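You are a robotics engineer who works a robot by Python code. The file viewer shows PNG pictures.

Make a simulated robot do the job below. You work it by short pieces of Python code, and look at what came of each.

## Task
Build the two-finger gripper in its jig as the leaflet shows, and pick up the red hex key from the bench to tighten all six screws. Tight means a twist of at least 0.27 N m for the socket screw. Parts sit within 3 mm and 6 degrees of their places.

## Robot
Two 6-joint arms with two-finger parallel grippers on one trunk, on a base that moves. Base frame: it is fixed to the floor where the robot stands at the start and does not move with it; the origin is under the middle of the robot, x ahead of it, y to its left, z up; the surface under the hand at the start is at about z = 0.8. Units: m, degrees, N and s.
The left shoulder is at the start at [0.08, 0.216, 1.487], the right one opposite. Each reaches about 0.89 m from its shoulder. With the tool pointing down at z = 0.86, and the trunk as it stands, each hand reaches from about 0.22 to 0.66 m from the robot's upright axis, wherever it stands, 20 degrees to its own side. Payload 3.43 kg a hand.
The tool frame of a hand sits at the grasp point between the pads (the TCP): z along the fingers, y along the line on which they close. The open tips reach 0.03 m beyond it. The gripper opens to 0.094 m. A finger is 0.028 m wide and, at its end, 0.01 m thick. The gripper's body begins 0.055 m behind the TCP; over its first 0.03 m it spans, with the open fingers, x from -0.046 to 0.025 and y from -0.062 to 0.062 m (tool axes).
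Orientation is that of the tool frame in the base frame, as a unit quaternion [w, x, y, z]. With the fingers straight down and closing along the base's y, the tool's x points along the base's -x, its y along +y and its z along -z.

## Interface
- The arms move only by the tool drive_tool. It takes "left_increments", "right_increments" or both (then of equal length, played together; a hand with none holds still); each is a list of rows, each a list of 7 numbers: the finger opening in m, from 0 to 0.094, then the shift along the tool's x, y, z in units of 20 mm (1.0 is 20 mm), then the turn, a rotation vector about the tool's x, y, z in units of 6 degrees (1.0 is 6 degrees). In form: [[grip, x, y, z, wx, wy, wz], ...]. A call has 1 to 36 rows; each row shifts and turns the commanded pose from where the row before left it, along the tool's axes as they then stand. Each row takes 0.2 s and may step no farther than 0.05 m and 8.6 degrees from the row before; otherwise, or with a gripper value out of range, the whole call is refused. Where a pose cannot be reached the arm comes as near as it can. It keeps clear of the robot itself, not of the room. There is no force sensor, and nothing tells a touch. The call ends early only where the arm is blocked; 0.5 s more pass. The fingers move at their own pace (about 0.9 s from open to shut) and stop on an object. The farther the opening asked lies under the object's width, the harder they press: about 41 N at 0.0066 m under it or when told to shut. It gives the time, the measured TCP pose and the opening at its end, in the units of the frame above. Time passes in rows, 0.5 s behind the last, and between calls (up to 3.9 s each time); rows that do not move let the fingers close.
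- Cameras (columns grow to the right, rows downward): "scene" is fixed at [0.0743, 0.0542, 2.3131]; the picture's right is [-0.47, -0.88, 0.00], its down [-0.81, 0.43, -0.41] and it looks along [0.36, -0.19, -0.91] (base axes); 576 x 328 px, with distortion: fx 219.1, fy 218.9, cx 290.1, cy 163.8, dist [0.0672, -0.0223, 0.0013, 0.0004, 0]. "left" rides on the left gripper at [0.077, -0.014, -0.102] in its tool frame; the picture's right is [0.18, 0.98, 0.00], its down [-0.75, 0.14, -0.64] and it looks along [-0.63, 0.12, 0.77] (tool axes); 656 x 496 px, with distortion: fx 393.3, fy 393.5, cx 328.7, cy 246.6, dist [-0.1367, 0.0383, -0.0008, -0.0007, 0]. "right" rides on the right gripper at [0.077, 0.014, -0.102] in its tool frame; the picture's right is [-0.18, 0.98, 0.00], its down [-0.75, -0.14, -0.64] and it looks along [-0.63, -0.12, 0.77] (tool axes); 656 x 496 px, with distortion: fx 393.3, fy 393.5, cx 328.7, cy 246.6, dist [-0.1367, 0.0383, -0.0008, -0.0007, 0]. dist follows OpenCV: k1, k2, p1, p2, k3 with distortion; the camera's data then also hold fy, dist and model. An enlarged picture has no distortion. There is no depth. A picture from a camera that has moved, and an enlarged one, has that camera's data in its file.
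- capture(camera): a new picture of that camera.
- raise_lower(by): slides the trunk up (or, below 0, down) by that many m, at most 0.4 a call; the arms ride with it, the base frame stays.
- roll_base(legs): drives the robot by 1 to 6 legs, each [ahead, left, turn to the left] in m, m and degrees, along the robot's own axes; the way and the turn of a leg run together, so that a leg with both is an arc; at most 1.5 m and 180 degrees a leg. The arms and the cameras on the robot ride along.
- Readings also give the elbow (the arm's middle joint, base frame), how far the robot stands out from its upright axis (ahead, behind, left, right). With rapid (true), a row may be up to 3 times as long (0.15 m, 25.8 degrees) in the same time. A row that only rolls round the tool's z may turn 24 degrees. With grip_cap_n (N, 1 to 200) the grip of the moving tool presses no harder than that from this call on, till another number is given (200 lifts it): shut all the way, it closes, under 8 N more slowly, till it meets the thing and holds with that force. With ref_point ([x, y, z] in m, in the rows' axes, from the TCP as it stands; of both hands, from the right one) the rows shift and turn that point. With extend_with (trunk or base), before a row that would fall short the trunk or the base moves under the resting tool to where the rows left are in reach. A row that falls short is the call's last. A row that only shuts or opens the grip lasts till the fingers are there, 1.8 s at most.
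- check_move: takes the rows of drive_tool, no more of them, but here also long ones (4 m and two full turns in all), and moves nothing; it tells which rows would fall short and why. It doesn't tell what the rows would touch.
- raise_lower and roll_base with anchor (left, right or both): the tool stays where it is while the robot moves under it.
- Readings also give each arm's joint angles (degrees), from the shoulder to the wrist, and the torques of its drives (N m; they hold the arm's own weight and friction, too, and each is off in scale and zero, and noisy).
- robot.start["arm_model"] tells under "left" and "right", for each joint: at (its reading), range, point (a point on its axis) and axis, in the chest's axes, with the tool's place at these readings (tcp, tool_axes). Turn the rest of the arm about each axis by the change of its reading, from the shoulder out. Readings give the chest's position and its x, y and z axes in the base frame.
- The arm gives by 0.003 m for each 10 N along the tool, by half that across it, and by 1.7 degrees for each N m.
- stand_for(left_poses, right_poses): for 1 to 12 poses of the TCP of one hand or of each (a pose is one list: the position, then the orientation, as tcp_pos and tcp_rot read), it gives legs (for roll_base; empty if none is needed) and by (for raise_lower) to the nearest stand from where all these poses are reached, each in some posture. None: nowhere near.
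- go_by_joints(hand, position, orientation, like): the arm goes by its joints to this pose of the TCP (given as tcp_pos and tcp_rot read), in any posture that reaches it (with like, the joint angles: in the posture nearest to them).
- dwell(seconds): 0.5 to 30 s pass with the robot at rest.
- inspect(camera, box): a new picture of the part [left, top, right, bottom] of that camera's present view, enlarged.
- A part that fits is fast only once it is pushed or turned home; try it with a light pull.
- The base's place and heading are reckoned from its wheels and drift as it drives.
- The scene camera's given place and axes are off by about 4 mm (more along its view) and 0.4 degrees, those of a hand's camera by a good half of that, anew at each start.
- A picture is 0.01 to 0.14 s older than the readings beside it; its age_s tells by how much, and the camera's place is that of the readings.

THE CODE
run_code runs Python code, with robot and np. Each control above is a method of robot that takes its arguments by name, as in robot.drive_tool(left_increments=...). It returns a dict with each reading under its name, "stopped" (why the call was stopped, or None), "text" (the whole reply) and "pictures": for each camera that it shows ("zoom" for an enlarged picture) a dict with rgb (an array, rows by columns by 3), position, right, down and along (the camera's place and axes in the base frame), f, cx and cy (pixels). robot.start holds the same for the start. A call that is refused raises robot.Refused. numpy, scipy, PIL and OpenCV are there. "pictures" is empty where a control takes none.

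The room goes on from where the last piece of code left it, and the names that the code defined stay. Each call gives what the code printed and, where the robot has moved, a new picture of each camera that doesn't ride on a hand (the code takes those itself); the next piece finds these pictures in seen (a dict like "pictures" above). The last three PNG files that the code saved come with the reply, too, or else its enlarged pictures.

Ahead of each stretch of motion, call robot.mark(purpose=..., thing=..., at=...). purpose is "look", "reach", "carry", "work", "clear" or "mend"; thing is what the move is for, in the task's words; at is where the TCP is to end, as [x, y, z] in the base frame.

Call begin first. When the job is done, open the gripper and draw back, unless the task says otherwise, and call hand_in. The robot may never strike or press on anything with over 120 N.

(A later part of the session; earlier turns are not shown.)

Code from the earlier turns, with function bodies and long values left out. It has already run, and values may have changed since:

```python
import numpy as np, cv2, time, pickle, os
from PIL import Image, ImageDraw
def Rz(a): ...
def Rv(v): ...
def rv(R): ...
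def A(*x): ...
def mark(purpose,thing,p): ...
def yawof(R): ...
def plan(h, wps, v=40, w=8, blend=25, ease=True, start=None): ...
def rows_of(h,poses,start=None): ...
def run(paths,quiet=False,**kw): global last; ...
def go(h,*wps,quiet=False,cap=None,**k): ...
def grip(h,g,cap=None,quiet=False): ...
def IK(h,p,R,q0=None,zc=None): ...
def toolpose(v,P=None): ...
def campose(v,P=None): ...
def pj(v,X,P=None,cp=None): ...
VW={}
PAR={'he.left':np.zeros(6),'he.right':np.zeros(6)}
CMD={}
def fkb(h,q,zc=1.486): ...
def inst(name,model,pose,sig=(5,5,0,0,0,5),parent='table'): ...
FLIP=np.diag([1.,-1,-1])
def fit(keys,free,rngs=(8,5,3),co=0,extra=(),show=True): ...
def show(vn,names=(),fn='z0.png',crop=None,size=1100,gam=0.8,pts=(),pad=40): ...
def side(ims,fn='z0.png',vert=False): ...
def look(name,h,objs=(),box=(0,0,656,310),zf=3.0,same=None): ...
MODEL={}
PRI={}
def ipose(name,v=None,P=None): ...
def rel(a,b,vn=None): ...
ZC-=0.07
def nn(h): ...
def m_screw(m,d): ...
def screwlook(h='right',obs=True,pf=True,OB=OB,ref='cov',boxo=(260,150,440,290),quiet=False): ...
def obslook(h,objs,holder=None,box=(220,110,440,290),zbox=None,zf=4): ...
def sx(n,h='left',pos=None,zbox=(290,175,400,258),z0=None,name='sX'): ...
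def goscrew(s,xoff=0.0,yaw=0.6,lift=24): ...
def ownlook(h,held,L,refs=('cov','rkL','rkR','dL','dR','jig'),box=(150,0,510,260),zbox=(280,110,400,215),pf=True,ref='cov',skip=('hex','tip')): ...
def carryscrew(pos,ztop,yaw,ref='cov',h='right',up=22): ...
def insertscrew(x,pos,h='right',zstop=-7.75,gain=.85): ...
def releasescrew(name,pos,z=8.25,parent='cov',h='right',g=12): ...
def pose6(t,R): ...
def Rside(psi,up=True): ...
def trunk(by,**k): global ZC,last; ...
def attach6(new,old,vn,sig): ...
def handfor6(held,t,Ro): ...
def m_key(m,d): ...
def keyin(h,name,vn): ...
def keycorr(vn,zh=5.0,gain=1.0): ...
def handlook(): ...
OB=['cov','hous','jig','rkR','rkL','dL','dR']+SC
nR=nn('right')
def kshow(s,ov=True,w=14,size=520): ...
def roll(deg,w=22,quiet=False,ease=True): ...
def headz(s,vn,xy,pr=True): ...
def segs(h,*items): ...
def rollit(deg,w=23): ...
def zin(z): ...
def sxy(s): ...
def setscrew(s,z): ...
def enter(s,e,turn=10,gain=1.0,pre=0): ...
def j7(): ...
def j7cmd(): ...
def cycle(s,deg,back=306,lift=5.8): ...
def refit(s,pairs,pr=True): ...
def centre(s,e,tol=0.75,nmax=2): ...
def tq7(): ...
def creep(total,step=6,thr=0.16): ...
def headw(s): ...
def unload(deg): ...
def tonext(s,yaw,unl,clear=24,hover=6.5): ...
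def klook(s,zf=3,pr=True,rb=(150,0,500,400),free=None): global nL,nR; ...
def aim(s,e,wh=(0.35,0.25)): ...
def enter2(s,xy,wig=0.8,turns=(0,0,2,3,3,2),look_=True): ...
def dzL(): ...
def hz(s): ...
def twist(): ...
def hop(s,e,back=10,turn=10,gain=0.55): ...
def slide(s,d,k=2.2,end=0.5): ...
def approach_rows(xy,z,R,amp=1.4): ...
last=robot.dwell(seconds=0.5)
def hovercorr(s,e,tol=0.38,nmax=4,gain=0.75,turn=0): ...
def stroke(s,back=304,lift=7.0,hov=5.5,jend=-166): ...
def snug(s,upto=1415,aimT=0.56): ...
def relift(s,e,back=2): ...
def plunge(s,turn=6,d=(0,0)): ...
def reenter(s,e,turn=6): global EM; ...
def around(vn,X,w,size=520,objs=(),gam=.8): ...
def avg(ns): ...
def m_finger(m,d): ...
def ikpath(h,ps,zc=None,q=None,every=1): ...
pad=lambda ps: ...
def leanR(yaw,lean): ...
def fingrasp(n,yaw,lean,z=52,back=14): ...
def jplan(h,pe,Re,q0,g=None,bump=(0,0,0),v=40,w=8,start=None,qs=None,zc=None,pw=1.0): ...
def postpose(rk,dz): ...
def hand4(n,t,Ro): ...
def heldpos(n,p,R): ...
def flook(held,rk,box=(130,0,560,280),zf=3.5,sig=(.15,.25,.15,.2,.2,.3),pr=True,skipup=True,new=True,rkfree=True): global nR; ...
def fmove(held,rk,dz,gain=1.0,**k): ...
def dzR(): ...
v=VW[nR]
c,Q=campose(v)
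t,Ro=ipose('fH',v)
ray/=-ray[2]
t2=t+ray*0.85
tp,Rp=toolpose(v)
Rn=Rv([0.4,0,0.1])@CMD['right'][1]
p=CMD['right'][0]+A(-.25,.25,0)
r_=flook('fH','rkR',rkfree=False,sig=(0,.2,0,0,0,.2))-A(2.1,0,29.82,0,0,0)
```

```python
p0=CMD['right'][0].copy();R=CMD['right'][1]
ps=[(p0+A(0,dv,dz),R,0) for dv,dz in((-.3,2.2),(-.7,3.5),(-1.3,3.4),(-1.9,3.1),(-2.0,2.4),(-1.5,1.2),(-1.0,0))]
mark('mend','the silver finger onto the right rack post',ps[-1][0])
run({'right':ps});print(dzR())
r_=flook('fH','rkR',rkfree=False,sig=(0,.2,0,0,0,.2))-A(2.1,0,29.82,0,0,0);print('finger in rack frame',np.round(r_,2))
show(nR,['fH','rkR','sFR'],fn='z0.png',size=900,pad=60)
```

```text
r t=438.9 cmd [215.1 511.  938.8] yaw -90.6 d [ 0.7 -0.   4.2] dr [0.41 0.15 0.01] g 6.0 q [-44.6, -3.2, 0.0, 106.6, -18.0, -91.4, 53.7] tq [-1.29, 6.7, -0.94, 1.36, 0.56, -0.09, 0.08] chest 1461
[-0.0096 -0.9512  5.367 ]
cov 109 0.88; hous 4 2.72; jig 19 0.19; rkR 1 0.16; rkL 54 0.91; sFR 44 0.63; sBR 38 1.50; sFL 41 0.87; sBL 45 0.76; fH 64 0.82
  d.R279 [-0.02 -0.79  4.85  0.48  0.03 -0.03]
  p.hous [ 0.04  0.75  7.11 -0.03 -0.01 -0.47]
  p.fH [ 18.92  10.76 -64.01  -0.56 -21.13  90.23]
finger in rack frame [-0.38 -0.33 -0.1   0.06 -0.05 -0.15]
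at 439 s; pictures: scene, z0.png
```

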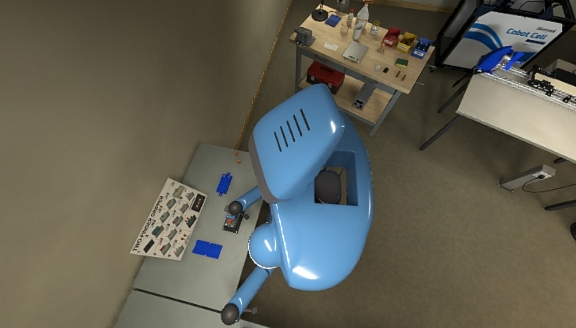

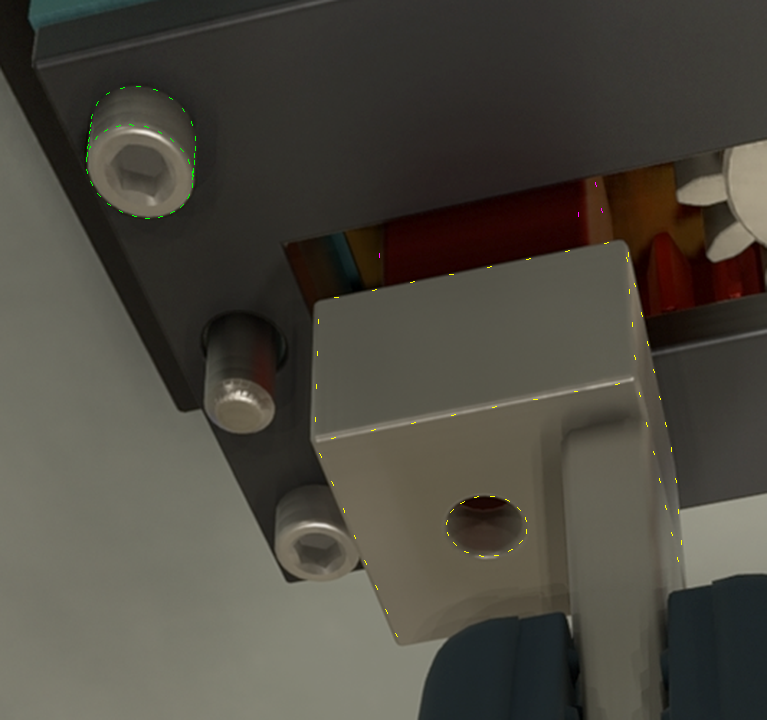

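```python
def planeview(vn,o,ex,ey,xr,yr,res=0.04,gam=0.6,grid=2,marks=()):
    v=VW[vn];xs=np.arange(xr[0],xr[1],res);ys=np.arange(yr[1],yr[0],-res);X,Y=np.meshgrid(xs,ys)
    P=o+X.reshape(-1,1)*ex+Y.reshape(-1,1)*ey;uv=pj(v,P).astype(np.float32).reshape(len(ys),len(xs),2)
    im=cv2.remap(v['rgb'],uv[...,0],uv[...,1],cv2.INTER_CUBIC);im=Image.fromarray((255*(im/255.)**gam).astype(np.uint8));d=ImageDraw.Draw(im)
    if grid:
        for x in np.arange(np.ceil(xr[0]/grid)*grid,xr[1],grid):
            for y in np.arange(np.ceil(yr[0]/grid)*grid,yr[1],grid):
                a,b=(x-xr[0])/res,(yr[1]-y)/res;d.point([(a,b),(a-1,b),(a+1,b),(a,b-1),(a,b+1)],fill='cyan')
            d.text(((x-xr[0])/res-5,2),'%g'%x,fill='cyan')
        for y in np.arange(np.ceil(yr[0]/grid)*grid,yr[1],grid): d.text((2,(yr[1]-y)/res-5),'%g'%y,fill='cyan')
    return im
nZ=nR+'z';look(nZ,'right',list(OB)+['fH'],box=(230,50,370,200),zf=6,same=nR)
th,Rh=ipose('hous')
ims=[planeview(nZ,th+Rh@A(0,-.6-7.79,0),Rh[:,0],Rh[:,2],(14,46),(56,72),res=.025),planeview(nZ,th+Rh@A(0,-.9-11.6,0),Rh[:,0],Rh[:,2],(14,46),(67,88),res=.025)]
side(ims[::-1],'z0.png',vert=True)
sv=PAR['p.hous'].copy();PAR['p.hous'][:2]=(0.15,0.63);th,Rh=ipose('hous');PAR['p.hous']=sv
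ims=[planeview('R274',th+Rh@A(0,-.6-7.79,0),Rh[:,0],Rh[:,2],(14,46),(56,74),res=.025)]
side(ims,'z1.png')
```

```text
at 439 s; pictures: z0.png, z1.png
```

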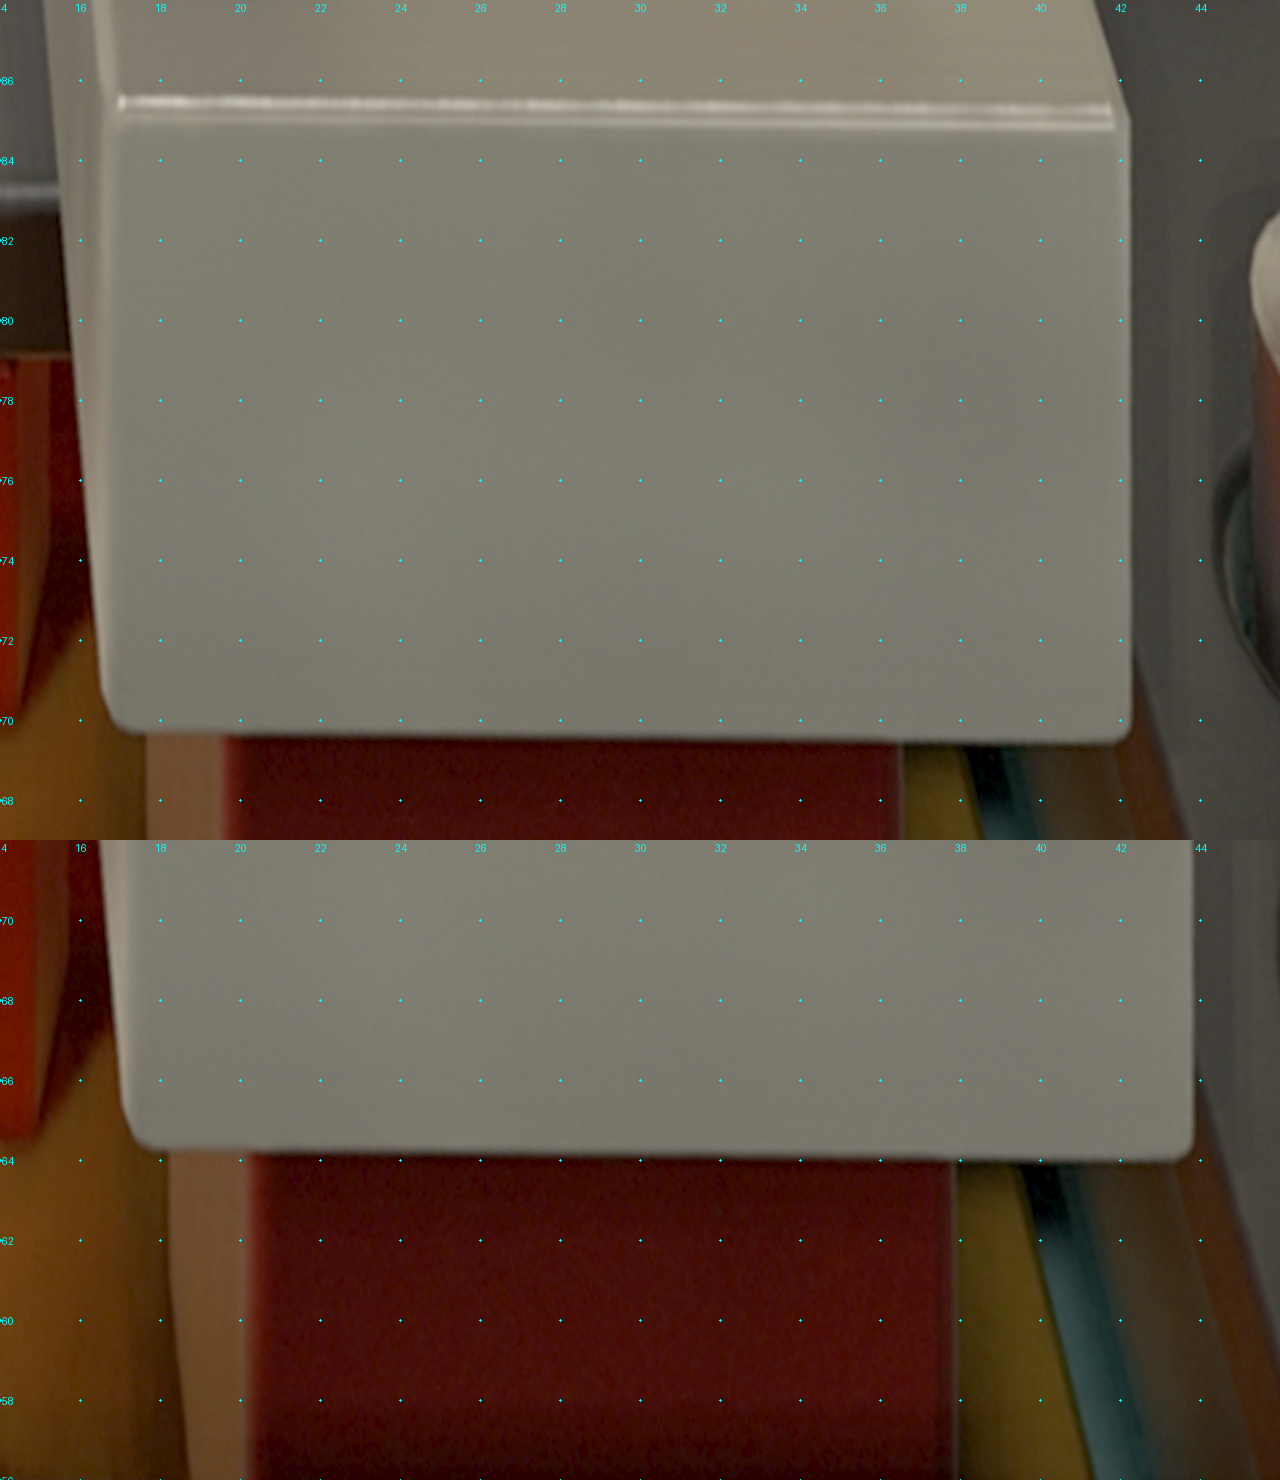

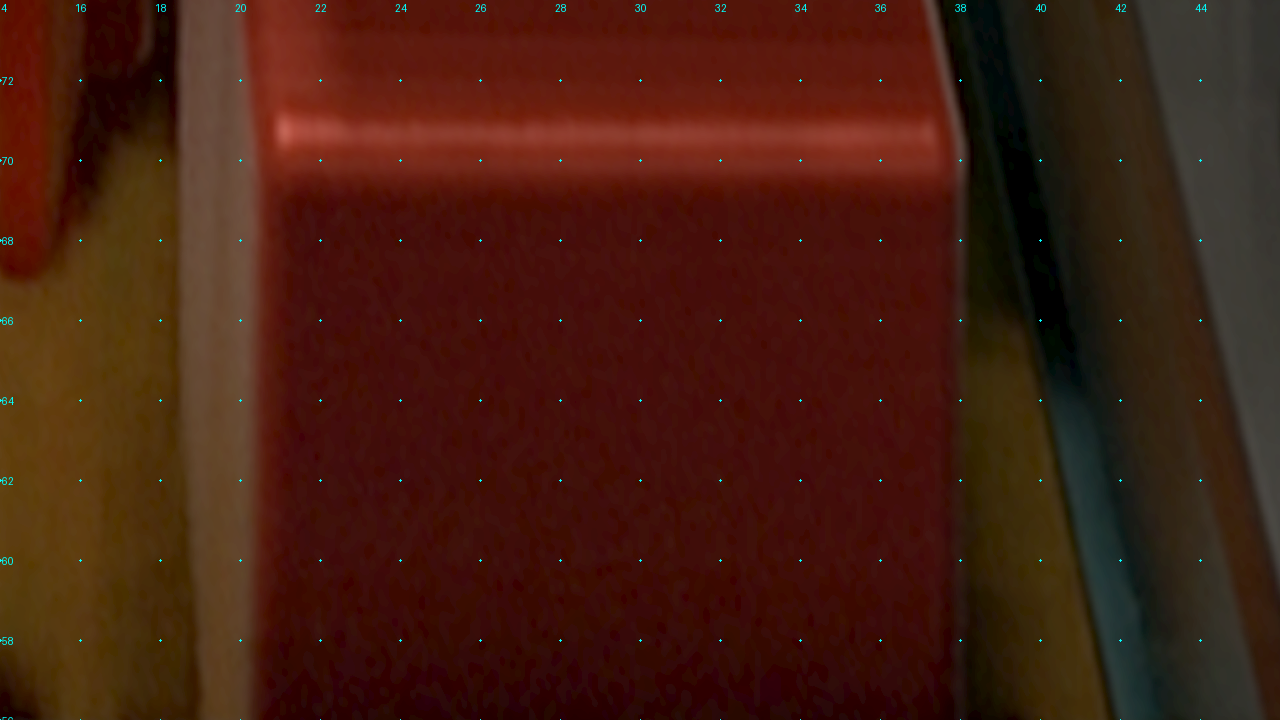

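```python
nZ2=nR+'y';look(nZ2,'right',list(OB)+['fH'],box=(230,110,370,240),zf=6,same=nR)
nZ3=nR+'x';look(nZ3,'right',list(OB)+['fH'],box=(400,40,540,170),zf=6,same=nR)
th,Rh=ipose('hous')
im1=planeview(nZ2,th+Rh@A(0,0,85.9),Rh[:,0],Rh[:,1],(14,46),(-16,14),res=.035)
im2=planeview(nZ3,th+Rh@A(0,0,70.0),Rh[:,0],Rh[:,1],(-42,-18),(-16,14),res=.035)
side([im1,im2],'z0.png')
sv=PAR['p.hous'].copy();PAR['p.hous'][:2]=(0.15,0.63);th,Rh=ipose('hous');PAR['p.hous']=sv
side([planeview('R274',th+Rh@A(0,0,70.0),Rh[:,0],Rh[:,1],(18,42),(-12,10),res=.035),planeview('R274',th+Rh@A(0,0,70.0),Rh[:,0],Rh[:,1],(-42,-18),(-12,10),res=.035)],'z1.png')
```

```text
at 439 s; pictures: z0.png, z1.png
```

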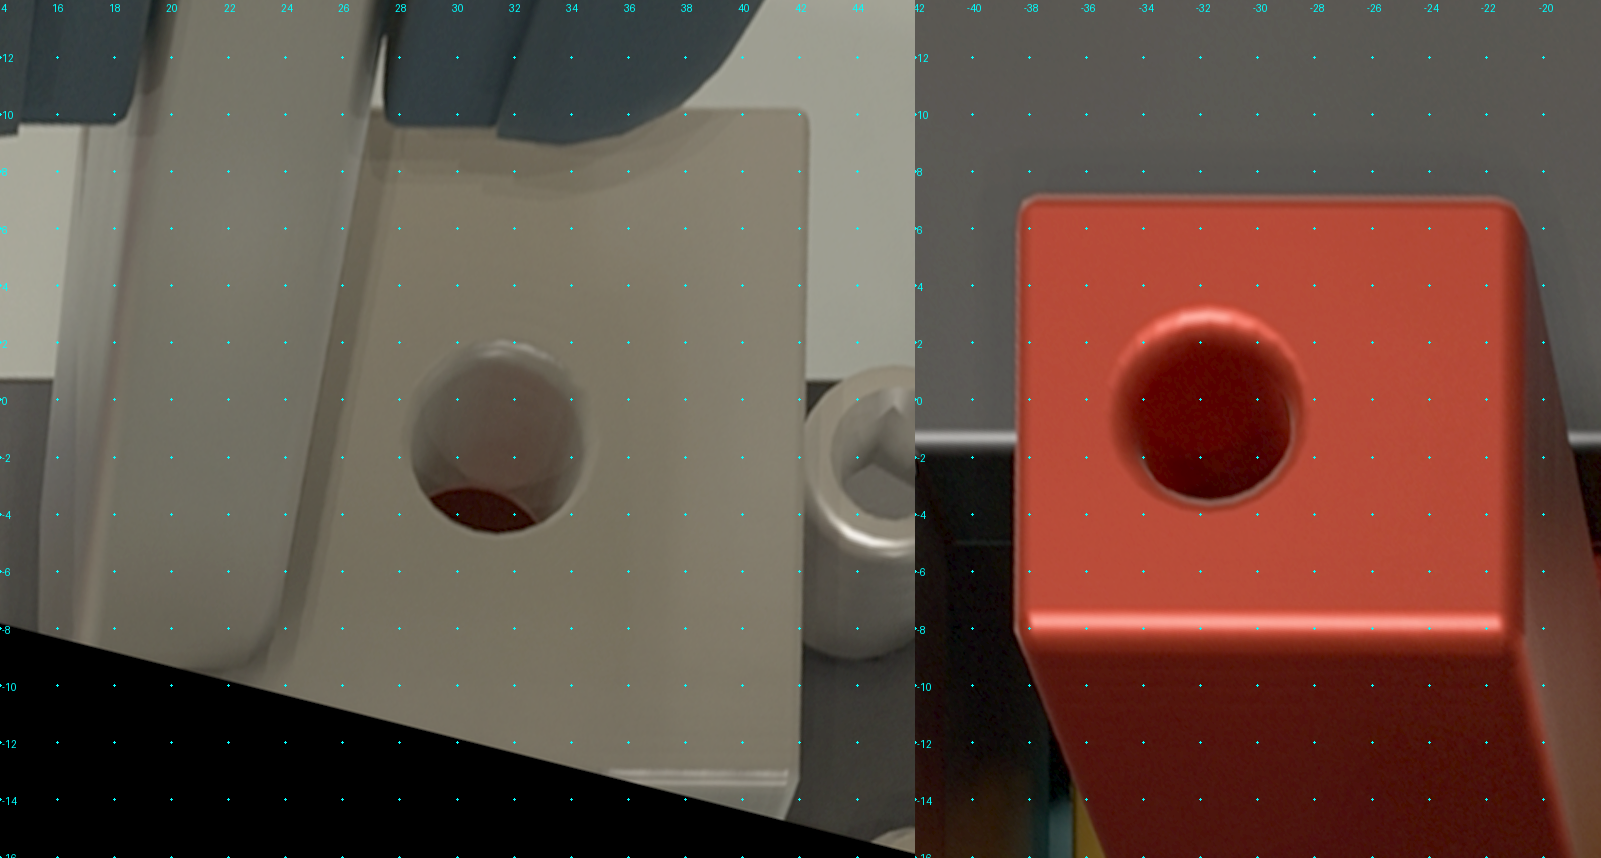

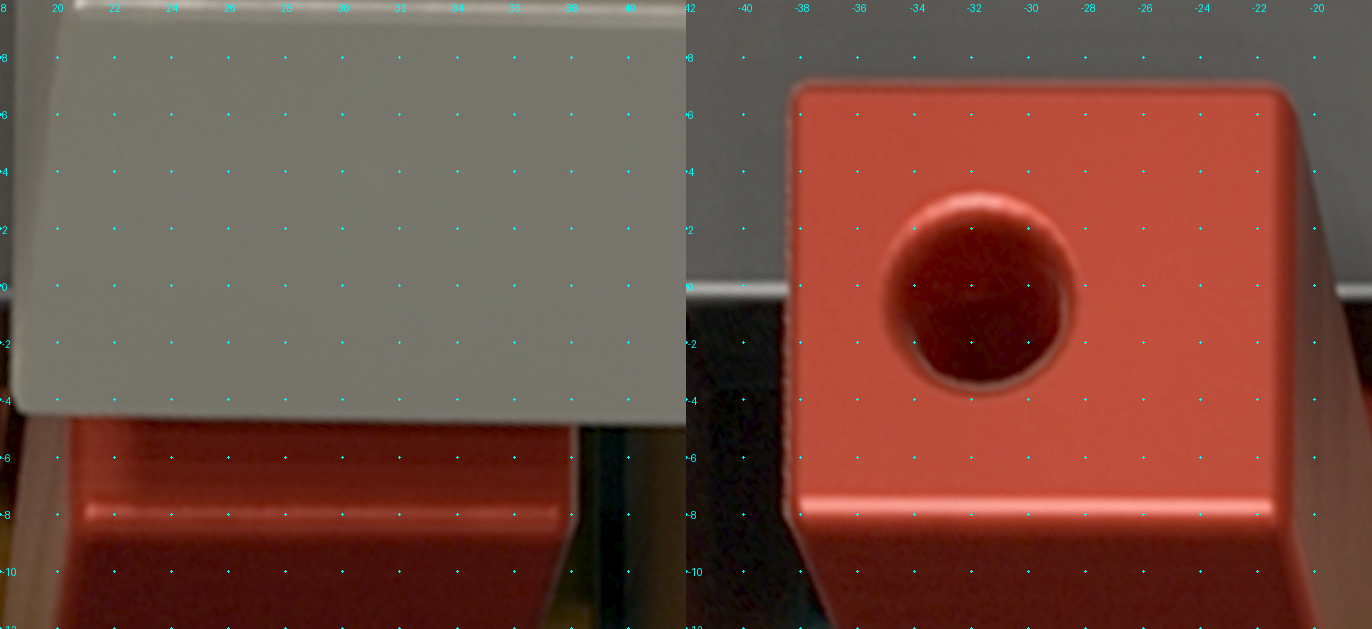

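```python
i_=MODEL['rack'][1].index('px');PAR['m.rack'][i_]=8.8
PAR['p.rkR'][:2]=(29.1,-.45);PAR['p.rkL'][:2]=(-29.6,-.25);PAR['p.rkR'][3:]=(0,0,-.1);PAR['p.rkL'][3:]=(0,0,179.9)
v=VW[nR];t,Ro=ipose('fH',v);th,Rh=ipose('hous');t2=th+Rh@A(31.55,-1.3,70.0);print(t2-t);tp,Rp=toolpose(v);PAR['p.fH'][:3]=(Rp@FLIP).T@(t2-tp)
FOFF=A(2.15,0,29.82,0,0,0);print(np.round(rel('fH','rkR',nR)-FOFF,2),np.round(PAR['p.fH'],2))
p=CMD['right'][0]+A(-.35,0.5,5.4)
go('right',dict(p=p,R=Rz(.4)@CMD['right'][1],n=3),ease=False);print(dzR())
r_=flook('fH','rkR',rkfree=False,sig=(0,0,0,0,0,.2))-FOFF;print('finger in rack frame',np.round(r_,2))
def fronts(rk,r_,fn='z0.png',box=(230,50,370,200)):
    nZ=nR+'z';look(nZ,'right',list(OB)+['fH'],box=box,zf=6,same=nR);th,Rh=ipose('hous');x,y=PAR['p.'+rk][:2];sg=np.sign(x)
    ims=[planeview(nZ,th+Rh@A(0,y+sg*r_[1]-11.8,0),Rh[:,0],Rh[:,2],(x-16,x+16),(67+r_[2],75+r_[2]),res=.03,grid=1),planeview(nZ,th+Rh@A(0,y-8,0),Rh[:,0],Rh[:,2],(x-16,x+16),(58,68),res=.03,grid=1)]
    side(ims,fn,vert=True)
fronts('rkR',r_)
```

```text
[ 0.2327 -0.1728  0.0945]
[ 0.3  -0.85 -0.01  0.44 -0.04 -0.56] [ 19.05  11.   -63.87  -0.56 -21.13  90.23]
r t=439.9 cmd [214.8 511.5 944.2] yaw -90.2 d [0.5 0.2 0.4] dr [-0.16 -0.06  0.04] g 6.0 q [-44.4, -3.1, 0.0, 106.8, -17.5, -91.9, 52.9] tq [-0.57, 11.02, -0.97, 4.26, -0.16, 0.16, 0.0] chest 1461
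[ 0.4397 -2.0209  0.9668]
cov 109 0.89; hous 4 2.60; jig 21 0.25; rkR 4 0.77; rkL 54 0.93; sFR 44 0.56; sBR 37 1.63; sFL 44 1.08; sBL 45 0.75; fH 66 0.76
  d.R280 [ 0.31 -1.44  0.07  0.01 -0.11  0.08]
  p.hous [ 0.1   0.48  7.11 -0.03 -0.01 -0.49]
  p.fH [ 19.05  11.   -63.87  -0.56 -21.13  90.35]
finger in rack frame [ 0.33 -1.15  0.6  -0.03 -0.19  0.08]
at 440 s; pictures: scene, z0.png
```

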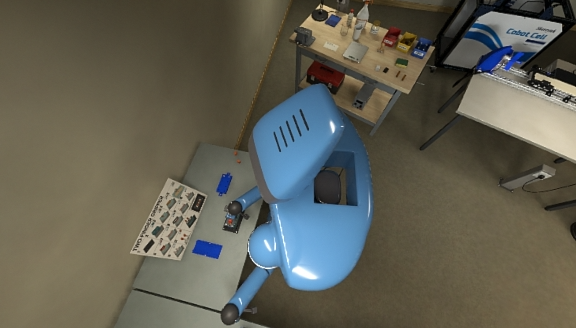

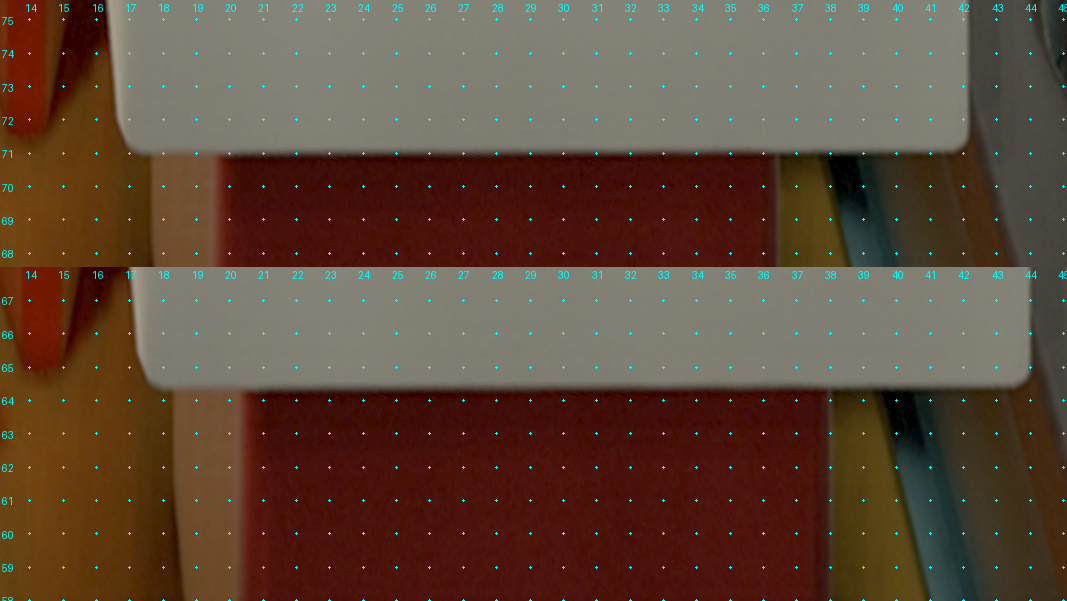

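```python
p0=CMD['right'][0].copy();R=CMD['right'][1]
ps=[(p0+A(-.25,dv,dz),R,0) for dv,dz in((.25,-.5),(.3,-1.3),(.75,-2.0),(1.3,-2.6),(.9,-3.9),(.45,-5.4))]
mark('carry','the silver finger onto the right rack post',ps[-1][0])
run({'right':ps});print(dzR())
r_=flook('fH','rkR',rkfree=False,sig=(0,0,0,0,0,.2))-FOFF;print('finger in rack frame',np.round(r_,2))
fronts('rkR',r_)
```

```text
r t=441.5 cmd [214.5 512.  938.8] yaw -90.2 d [ 1.7 -0.3  1.5] dr [-0.16 -0.06  0.04] g 6.0 q [-44.3, -3.1, 0.0, 105.9, -17.5, -90.9, 53.1] tq [-0.38, 10.4, -1.15, 4.26, -0.33, 0.21, 0.04] chest 1461
[ 0.2882 -1.3596  1.4901]
cov 112 0.95; hous 4 3.02; jig 13 0.11; rkR 3 1.12; rkL 55 0.74; sFR 44 0.79; sBR 44 1.67; sFL 43 1.29; sBL 45 0.75; fH 64 0.78
  d.R281 [ 0.63 -1.19  0.54  0.14 -0.14  0.07]
  p.hous [ 0.02  0.51  7.11 -0.03 -0.01 -0.51]
  p.fH [ 19.05  11.   -63.87  -0.56 -21.13  90.38]
finger in rack frame [ 0.52 -0.32 -4.32  0.1  -0.21  0.13]
at 441 s; pictures: scene, z0.png
```

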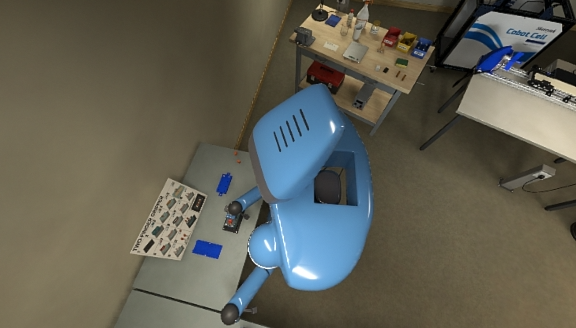

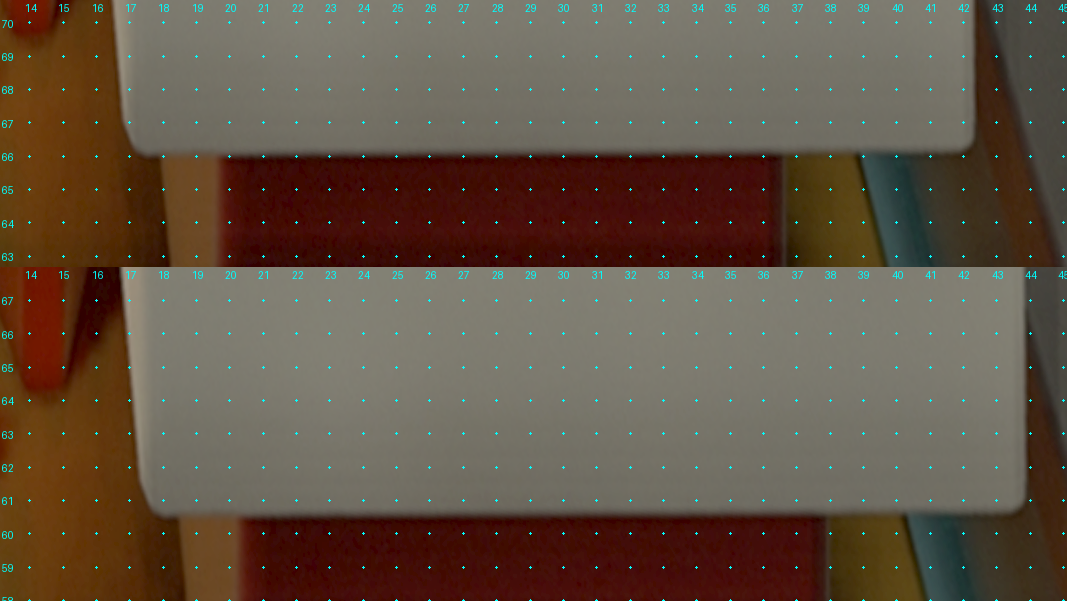

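```python
p=CMD['right'][0]+A(0,0.15,-10)
mark('work','press the silver finger home on the right rack post',p)
go('right',dict(p=p,n=4),ease=False);print(dzR())
r_=flook('fH','rkR',rkfree=False,sig=(0,0,0,0,0,.2))-FOFF;print('finger in rack frame',np.round(r_,2))
show(nR,['fH','cov','sFR'],fn='z0.png',size=1000,pad=10)
```

```text
r t=442.6 cmd [214.5 512.1 928.8] yaw -90.2 d [ 2.3 -1.3  5.3] dr [ 0.04 -0.17  0.13] g 6.0 q [-44.3, -3.0, 0.0, 104.6, -17.7, -89.8, 53.5] tq [-0.71, 6.8, -0.85, 0.7, 0.42, 0.12, 0.09] chest 1462
[-0.2056 -0.3223  5.0385]
cov 108 0.93; hous 3 3.42; jig 13 0.22; rkL 55 0.68; sFR 44 0.90; sBR 44 1.66; sFL 43 1.26; sBL 45 0.93; fH 64 0.88
  d.R282 [ 0.07 -0.65  4.59  0.31 -0.21  0.01]
  p.hous [-0.07  0.89  7.11 -0.03 -0.01 -0.5 ]
  p.fH [ 19.05  11.   -63.87  -0.56 -21.13  90.34]
finger in rack frame [  0.15   0.16 -10.24   0.27  -0.28   0.02]
at 443 s; pictures: scene, z0.png
```

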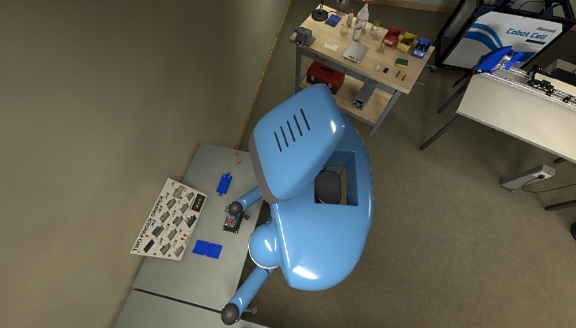

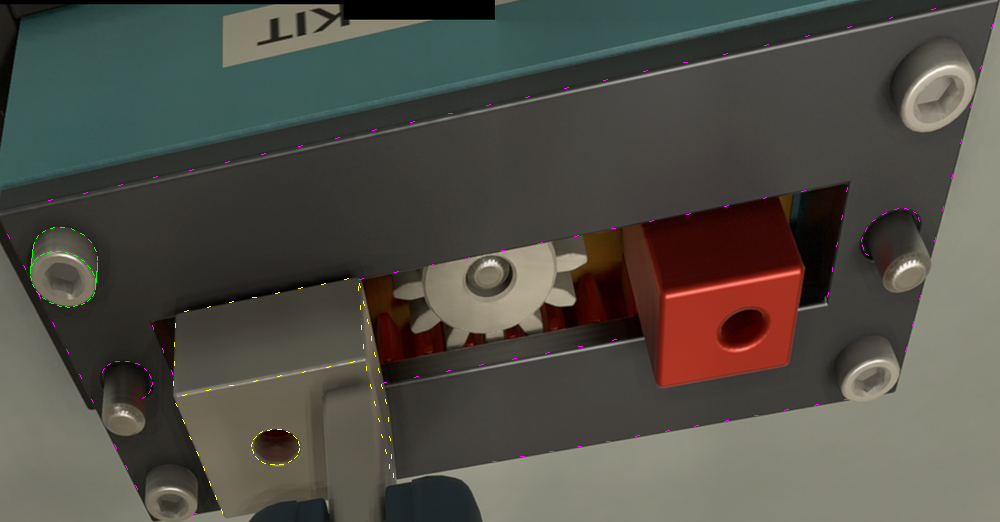

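```python
inst('fR','finger',(2.15,0,29.82-10.5,0,0,0),sig=(.3,.3,.3,.3,.3,.6),parent='rkR')
inst('f2','finger',(638.8,435.9,0,0,0,31),sig=(6,6,0,0,0,6))
side([around('L3',ipose('f2')[0]+A(0,0,25),60,objs=['f2'],size=600)],'z0.png')
pg,Rg=fingrasp('f2',121,20);print(pg)
for dz in(0,60,80): print(IK('right',pg+A(0,0,dz),Rg,q0=[50,0,0,100,0,-100,110],zc=ZC))
pg0,Rg0=fingrasp('f2',121,12)
for dz in(0,60,80): print(IK('right',pg0+A(0,0,dz),Rg0,q0=[50,0,0,100,0,-100,110],zc=ZC))
print(IK('right',A(175,512,950),leanR(-90,20),q0=[-40,0,0,100,0,-100,50],zc=ZC))
for dz in(0,60,80): print(IK('right',pg+A(0,0,dz),Rg,q0=[50,0,0,100,0,-100,110],zc=1.506))
```

```text
[626.8942 434.2844 865.0539]
(array([  33.3,  -13.2,    0. ,  102.3,  -16.3, -100.8,  125. ]), 0.0)
(array([  33.3,  -13.6,    0. ,  113.3,  -17.2, -111.1,  121.8]), 0.0)
(array([  33.3,  -13.3,    0. ,  116.7,  -17.6, -114.6,  120.6]), 0.0)
(array([ 38.6, -15.9,   0. , 106. , -10.3, -96.3, 120.5]), 0.0)
(array([  38.6,  -16.1,    0. ,  116.9,  -10.7, -106.8,  118.5]), 0.0)
(array([  38.6,  -15.8,    0. ,  120.3,  -11. , -110.4,  117.8]), 0.0)
(array([-47. ,   2.4,   0. , 101.8, -16.8, -93.1,  55.2]), 0.0)
(array([ 33.3, -11.8,   0. ,  92.8, -16. , -93.1, 127.3]), 0.0)
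(array([  33.3,  -13.5,    0. ,  105.2,  -16.4, -103.4,  124.3]), 0.0)
(array([  33.3,  -13.6,    0. ,  108.9,  -16.7, -106.8,  123.2]), 0.0)
at 443 s; pictures: z0.png
```

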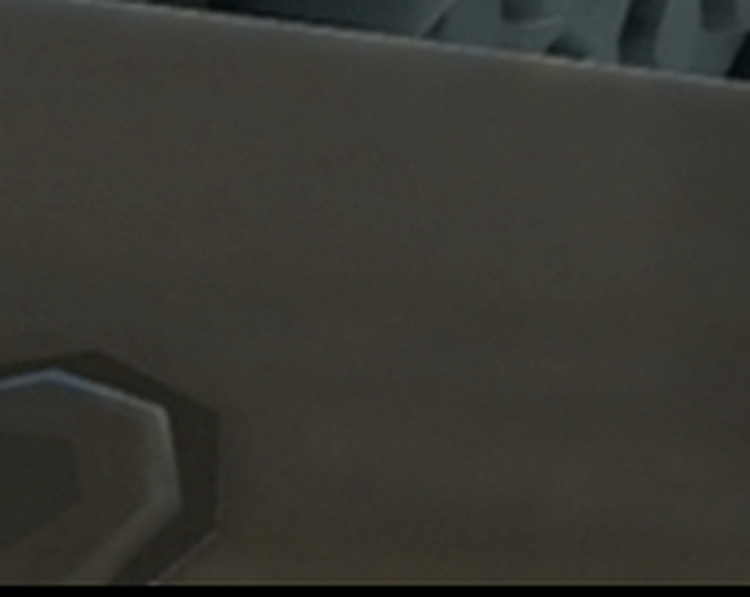

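```python
OB.append('fR') if 'fR' not in OB else None
p0=CMD['right'][0].copy();R0=CMD['right'][1]
ps1=[(p0+A(0,0,2),R0,0),(p0+A(0,0,3.5),R0,0)]
ps2=plan('right',[dict(p=p0+A(0,0,52),g=22,v=18)],start=(p0+A(0,0,3.5),R0,20),ease=False)
ps3=jplan('right',pg+A(0,0,62),Rg,[33,-13,0,113,-17,-111,121],g=40,start=ps2[-1],bump=(0,30,10),w=11)
print([np.round(p[0]).astype(int).tolist() for p in ps3]);ikpath('right',ps2+ps3)
t=robot.check_move(right_increments=rows_of('right',ps1+ps2+ps3))['text'];print(t)
assert t.startswith('every')
mark('clear','the silver finger on the right rack post',ps2[-1][0])
run({'right':ps1},quiet=True);grip('right',20)
nR=nn('right');v=look(nR,'right',list(OB),box=(130,0,560,280),zf=3.5);v['skip']=dict(VW['R282']['skip']);v['skip']['fR']=('up',)
fit([(nR,o) for o in OB if o not in('dL','dR')],['d.'+nR,'p.hous','p.fR'],rngs=(8,5,3))
show(nR,['fR','cov','sFR'],fn='z0.png',size=1000,pad=10)
```

```text
[[225, 520, 980], [248, 536, 978], [281, 555, 975], [317, 571, 972], [353, 582, 969], [389, 588, 965], [423, 589, 962], [457, 584, 958], [489, 574, 954], [518, 560, 950], [546, 541, 946], [570, 519, 941], [592, 493, 936], [611, 465, 932], [622, 444, 929], [627, 434, 927]]
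right 19 worst 0 min [ -44.1  -13.6    0.   107.   -17.7 -111.4   50.8] max [ 33.3  -1.8   0.  113.7 -17.2 -92.2 121.7] maxstep [6. 2. 0. 2. 0. 3. 6.]
every row is in reach
r t=443.9 cmd [214.5 512.1 932.3] yaw -90.2 d [ 0.4 -1.4  1. ] dr [-0.1  -0.21  0.01] g 20.0 q [-44.4, -3.1, 0.0, 104.7, -17.6, -89.9, 53.5] tq [-0.56, 10.42, -1.22, 4.65, -0.24, 0.15, 0.06] chest 1461
R283/cov 103/103 0.98; R283/hous 5/5 2.88; R283/jig 13/13 0.12; R283/rkL 54/55 0.75; R283/sFR 44/44 0.78; R283/sBR 36/37 1.76; R283/sFL 43/45 1.21; R283/sBL 45/45 0.78; R283/fR 69/70 0.80
d.R283 [ 0.34 -1.43  0.15  0.14 -0.23  0.08] +- [0.1  0.28 0.03 0.04 0.03 0.05]
p.hous [ 0.07  0.56  7.11 -0.03 -0.01 -0.51] +- [0.07 0.28 0.   0.   0.   0.06]
p.fR [ 1.79 -0.39 19.85  0.32  0.35  0.32] +- [0.04 0.14 0.15 0.17 0.16 0.15]
at 444 s; pictures: scene, z0.png
```

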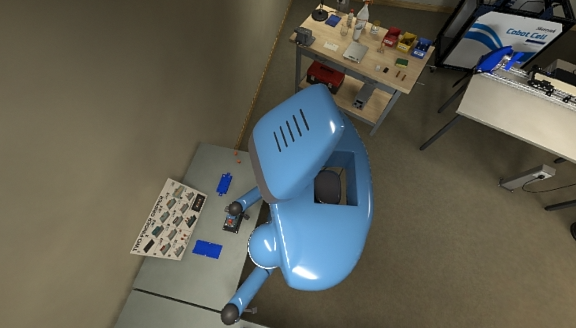

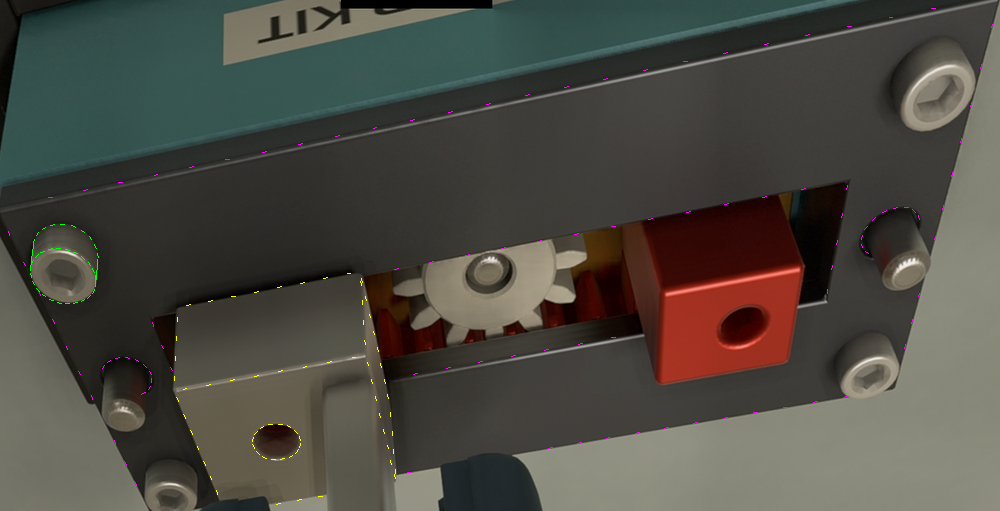

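```python
mark('reach','the silver finger at the right of the bench',ps3[-1][0])
run({'right':ps2+ps3},rapid=True)
nF=nn('right');look(nF,'right',['f2'],box=(200,0,460,260),zf=3)
fit([(nF,'f2')],['p.f2'],rngs=(20,12,8,5),co=60)
show(nF,['f2'],fn='z0.png',size=900,pad=150)
```

```text
r t=448.5 cmd [626.9 434.3 927.1] yaw 121.0 d [ 1.4 -0.8  0.5] dr [ 0.17 -0.13 -0.  ] g 42.9 q [33.5, -13.9, 0.0, 114.0, -17.2, -111.1, 121.6] tq [-1.02, 5.62, -0.79, 4.07, -0.2, -0.19, -0.01] chest 1461
R284/f2 86/86 1.15
p.f2 [643.79 440.99   0.     0.     0.    31.55] +- [0.03 0.03 0.   0.   0.   0.17]
at 449 s; pictures: scene, z0.png
```

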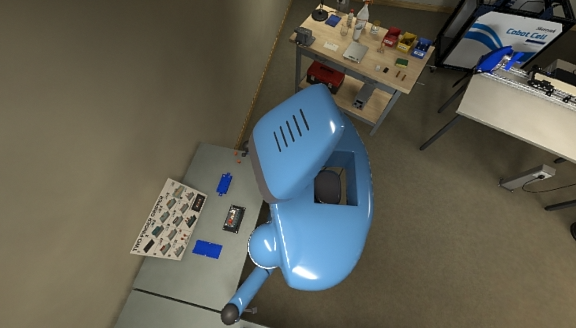

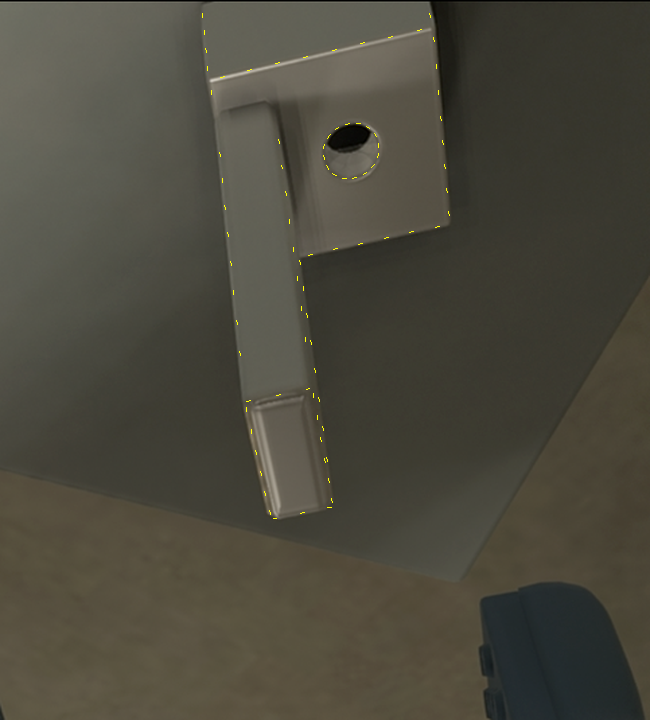

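```python
PRI['p.f2']=(PAR['p.f2'].copy(),A(3,3,0,0,0,2));fit([(nF,'f2')],['p.f2','d.'+nF],rngs=(5,3))
pg,Rg=fingrasp('f2',PAR['p.f2'][5]+90,20);pgc=pg-PAR['d.'+nF][:3]*A(1,1,.5)
mark('reach','the silver finger at the right of the bench',pgc)
go('right',dict(p=pgc+A(0,0,36),R=Rg,g=26,v=20),dict(p=pgc,g=18,v=14))
nG=nn('right');look(nG,'right',['f2'],box=(220,40,450,280),zf=3.5)
fit([(nG,'f2'),(nF,'f2')],['d.'+nG,'d.'+nF,'p.f2'],rngs=(10,6,4),co=20)
pg,Rg=fingrasp('f2',PAR['p.f2'][5]+90,20)
t,R=toolpose(VW[nG]);dd=R.T@(pg-t);print(np.round(dd,2),rv(Rg@R.T))
show(nG,['f2'],fn='z0.png',size=900,pad=120)
```

```text
R284/f2 84/86 0.69
p.f2 [643.39 441.3    0.     0.     0.    31.94] +- [0.41 0.43 0.   0.   0.   0.19]
d.R284 [ 0.35 -1.37 -0.84  0.21 -0.02 -0.02] +- [0.4  0.4  0.24 0.05 0.05 0.06]
r t=450.0 cmd [631.2 440.9 865.5] yaw 121.9 d [1.1 1.1 1.3] dr [-0.17 -0.07 -0.  ] g 17.8 q [33.5, -12.2, 0.0, 101.5, -16.7, -100.9, 123.7] tq [-1.22, 6.01, -1.17, 4.22, -0.21, -0.32, -0.02] chest 1461
R285/f2 90/91 1.33; R284/f2 86/86 0.80
d.R285 [ 0.26 -0.65  0.38 -0.17  0.02  0.08] +- [0.29 0.3  0.11 0.05 0.04 0.06]
d.R284 [ 0.52 -1.67 -0.8   0.18 -0.02 -0.05] +- [0.29 0.3  0.23 0.05 0.05 0.06]
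p.f2 [643.56 440.91   0.     0.     0.    31.68] +- [0.29 0.3  0.   0.   0.   0.12]
[-0.69 -0.34  1.11] [ 0.1655 -0.0201 -0.3455]
at 450 s; pictures: scene, z0.png
```

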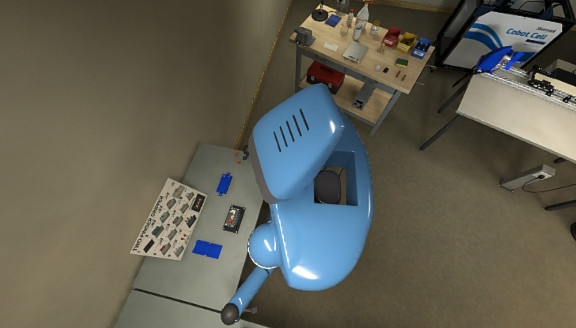

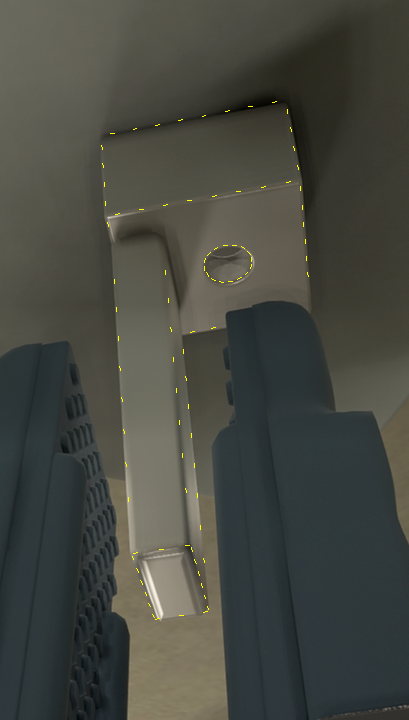

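```python
grip('right',0)
nH=nn('right');look(nH,'right',['f2'],box=(260,40,450,230),zf=5)
for k,val in dict(xi=14.8,xo=10.62,b=11.7,h=15.85,t=6.9).items(): PAR['m.finger'][MODEL['finger'][1].index(k)]=val
VW[nH]['skip']={'f2':('up',)}
PRI['p.f2']=(PAR['p.f2'].copy(),A(1,1,0.1,.25,.25,1))
fit([(nH,'f2')],['d.'+nH,'p.f2'],rngs=(14,8,5,4),co=20)
attach6('fH','f2',nH,(.3,.3,.3,.3,.3,.3));print(np.round(PAR['p.fH'],2))
t,Ro=ipose('f2')
side([planeview(nH,t+Ro@A(0,0,15.85),Ro[:,0],Ro[:,1],(-18,14),(-15,15),res=.04),planeview(nH,t+Ro@A(0,11.75,0),Ro[:,0],Ro[:,2],(-18,14),(-4,26),res=.04)],'z0.png')
```

```text
r t=450.8 cmd [631.2 440.9 865.5] yaw 121.9 d [1.  1.4 1.6] dr [-0.17 -0.07 -0.  ] g 6.3 q [33.4, -12.1, 0.0, 101.6, -16.7, -100.9, 123.7] tq [-0.25, 5.96, -0.82, 4.38, -0.19, -0.35, -0.07] chest 1461
R286/f2 51/52 0.57
d.R286 [ 0.43  0.21  0.47 -0.06 -0.13  0.14] +- [0.37 0.37 0.18 0.06 0.06 0.06]
p.f2 [644.65 442.02   0.06   0.08   0.15  32.29] +- [0.38 0.39 0.1  0.16 0.18 0.17]
[ 16.95 -11.48 -64.09   0.19 -20.32 -89.76]
at 451 s; pictures: scene, z0.png
```

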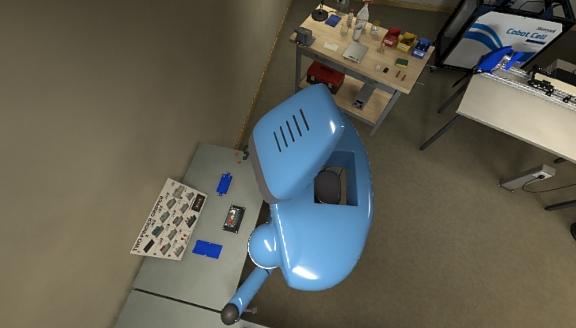

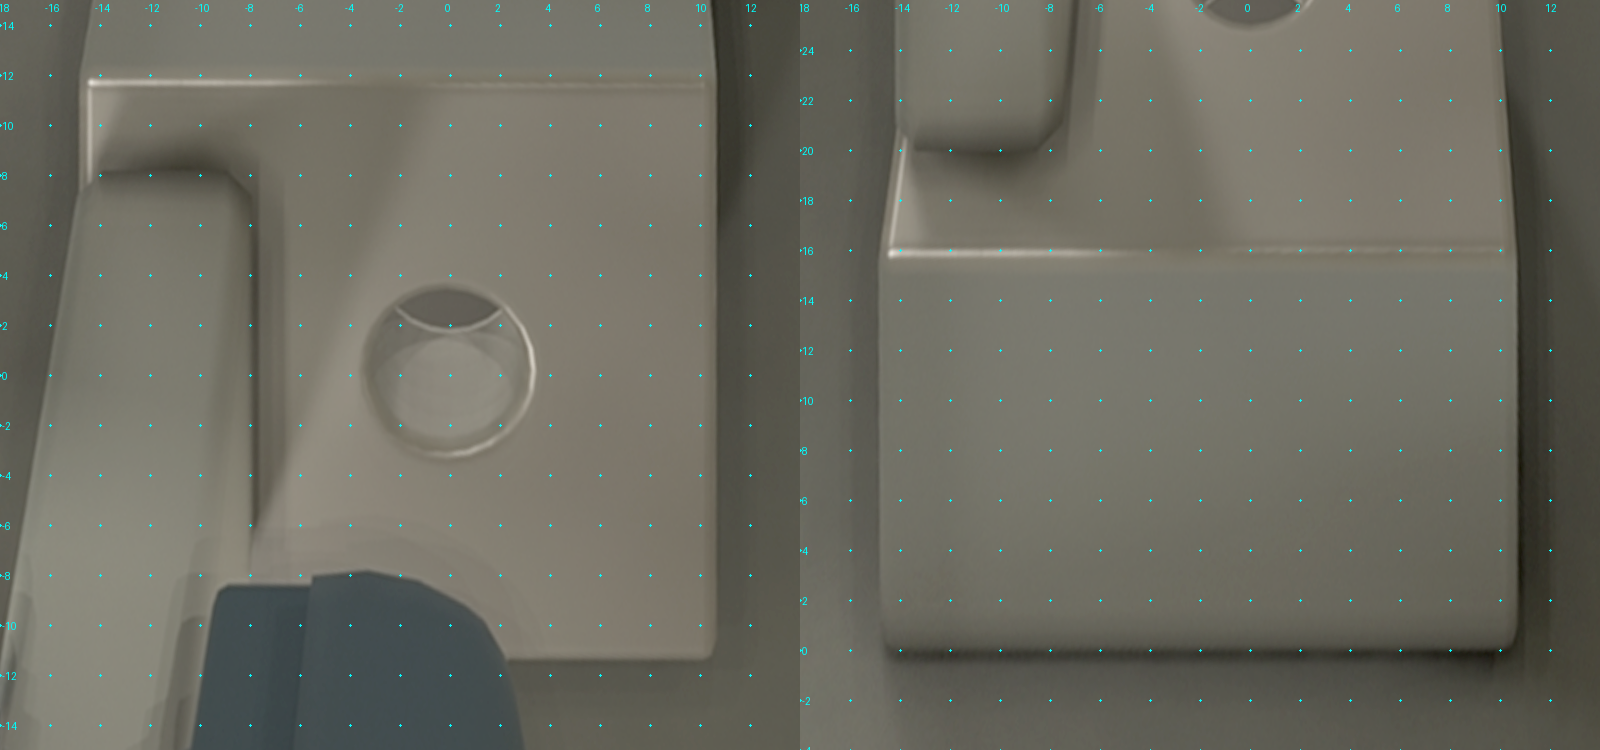

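```python
def postpose(rk,dz):
    t,R=ipose(rk);y=yawof(R)
    return t+R@A(2.15,0,29.82+dz),Rz(y)
t,Ro=postpose('rkL',5);pe,Re=hand4('fH',t,Ro);pe=pe-A(.3,-1.0,.3);print(t,pe,yawof(Re))
p0=CMD['right'][0];tr=(yawof(Re)-yawof(CMD['right'][1]))%360
ps=plan('right',[dict(p=p0+A(0,0,20),v=14),dict(p=A(540,465,925),turn=[0,0,tr*.3]),dict(p=A(390,470,952),turn=[0,0,tr*.38]),dict(p=A(230,455,958),R=Re),dict(p=A(178,470,958),v=30),dict(p=pe+A(0,-4,6),v=20),dict(p=pe,v=8)],w=11)
ikpath('right',ps);print(robot.check_move(right_increments=rows_of('right',ps))['text'])
print([np.round(heldpos('fH',p,R)).astype(int).tolist() for p,R,g in ps])
```

```text
[163.5803 516.5142 882.154 ] [174.9569 511.1252 947.8033] -90.2251100690506
right 22 worst 0 min [ -51.9  -20.9    0.   101.6  -20.5 -104.2   55.7] max [ 33.4   2.1   0.  122.6 -16.5 -92.4 123.7] maxstep [8. 4. 0. 4. 1. 2. 7.]
every row is in reach
[[644, 442, 804], [642, 442, 813], [630, 447, 825], [609, 455, 834], [586, 463, 844], [562, 470, 853], [535, 475, 861], [506, 478, 866], [475, 480, 871], [444, 481, 876], [413, 482, 882], [380, 481, 885], [343, 478, 888], [305, 473, 889], [268, 468, 890], [231, 465, 891], [200, 467, 892], [176, 477, 892], [165, 492, 890], [164, 508, 887], [163, 516, 884], [163, 518, 882]]
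at 451 s; pictures: scene
```

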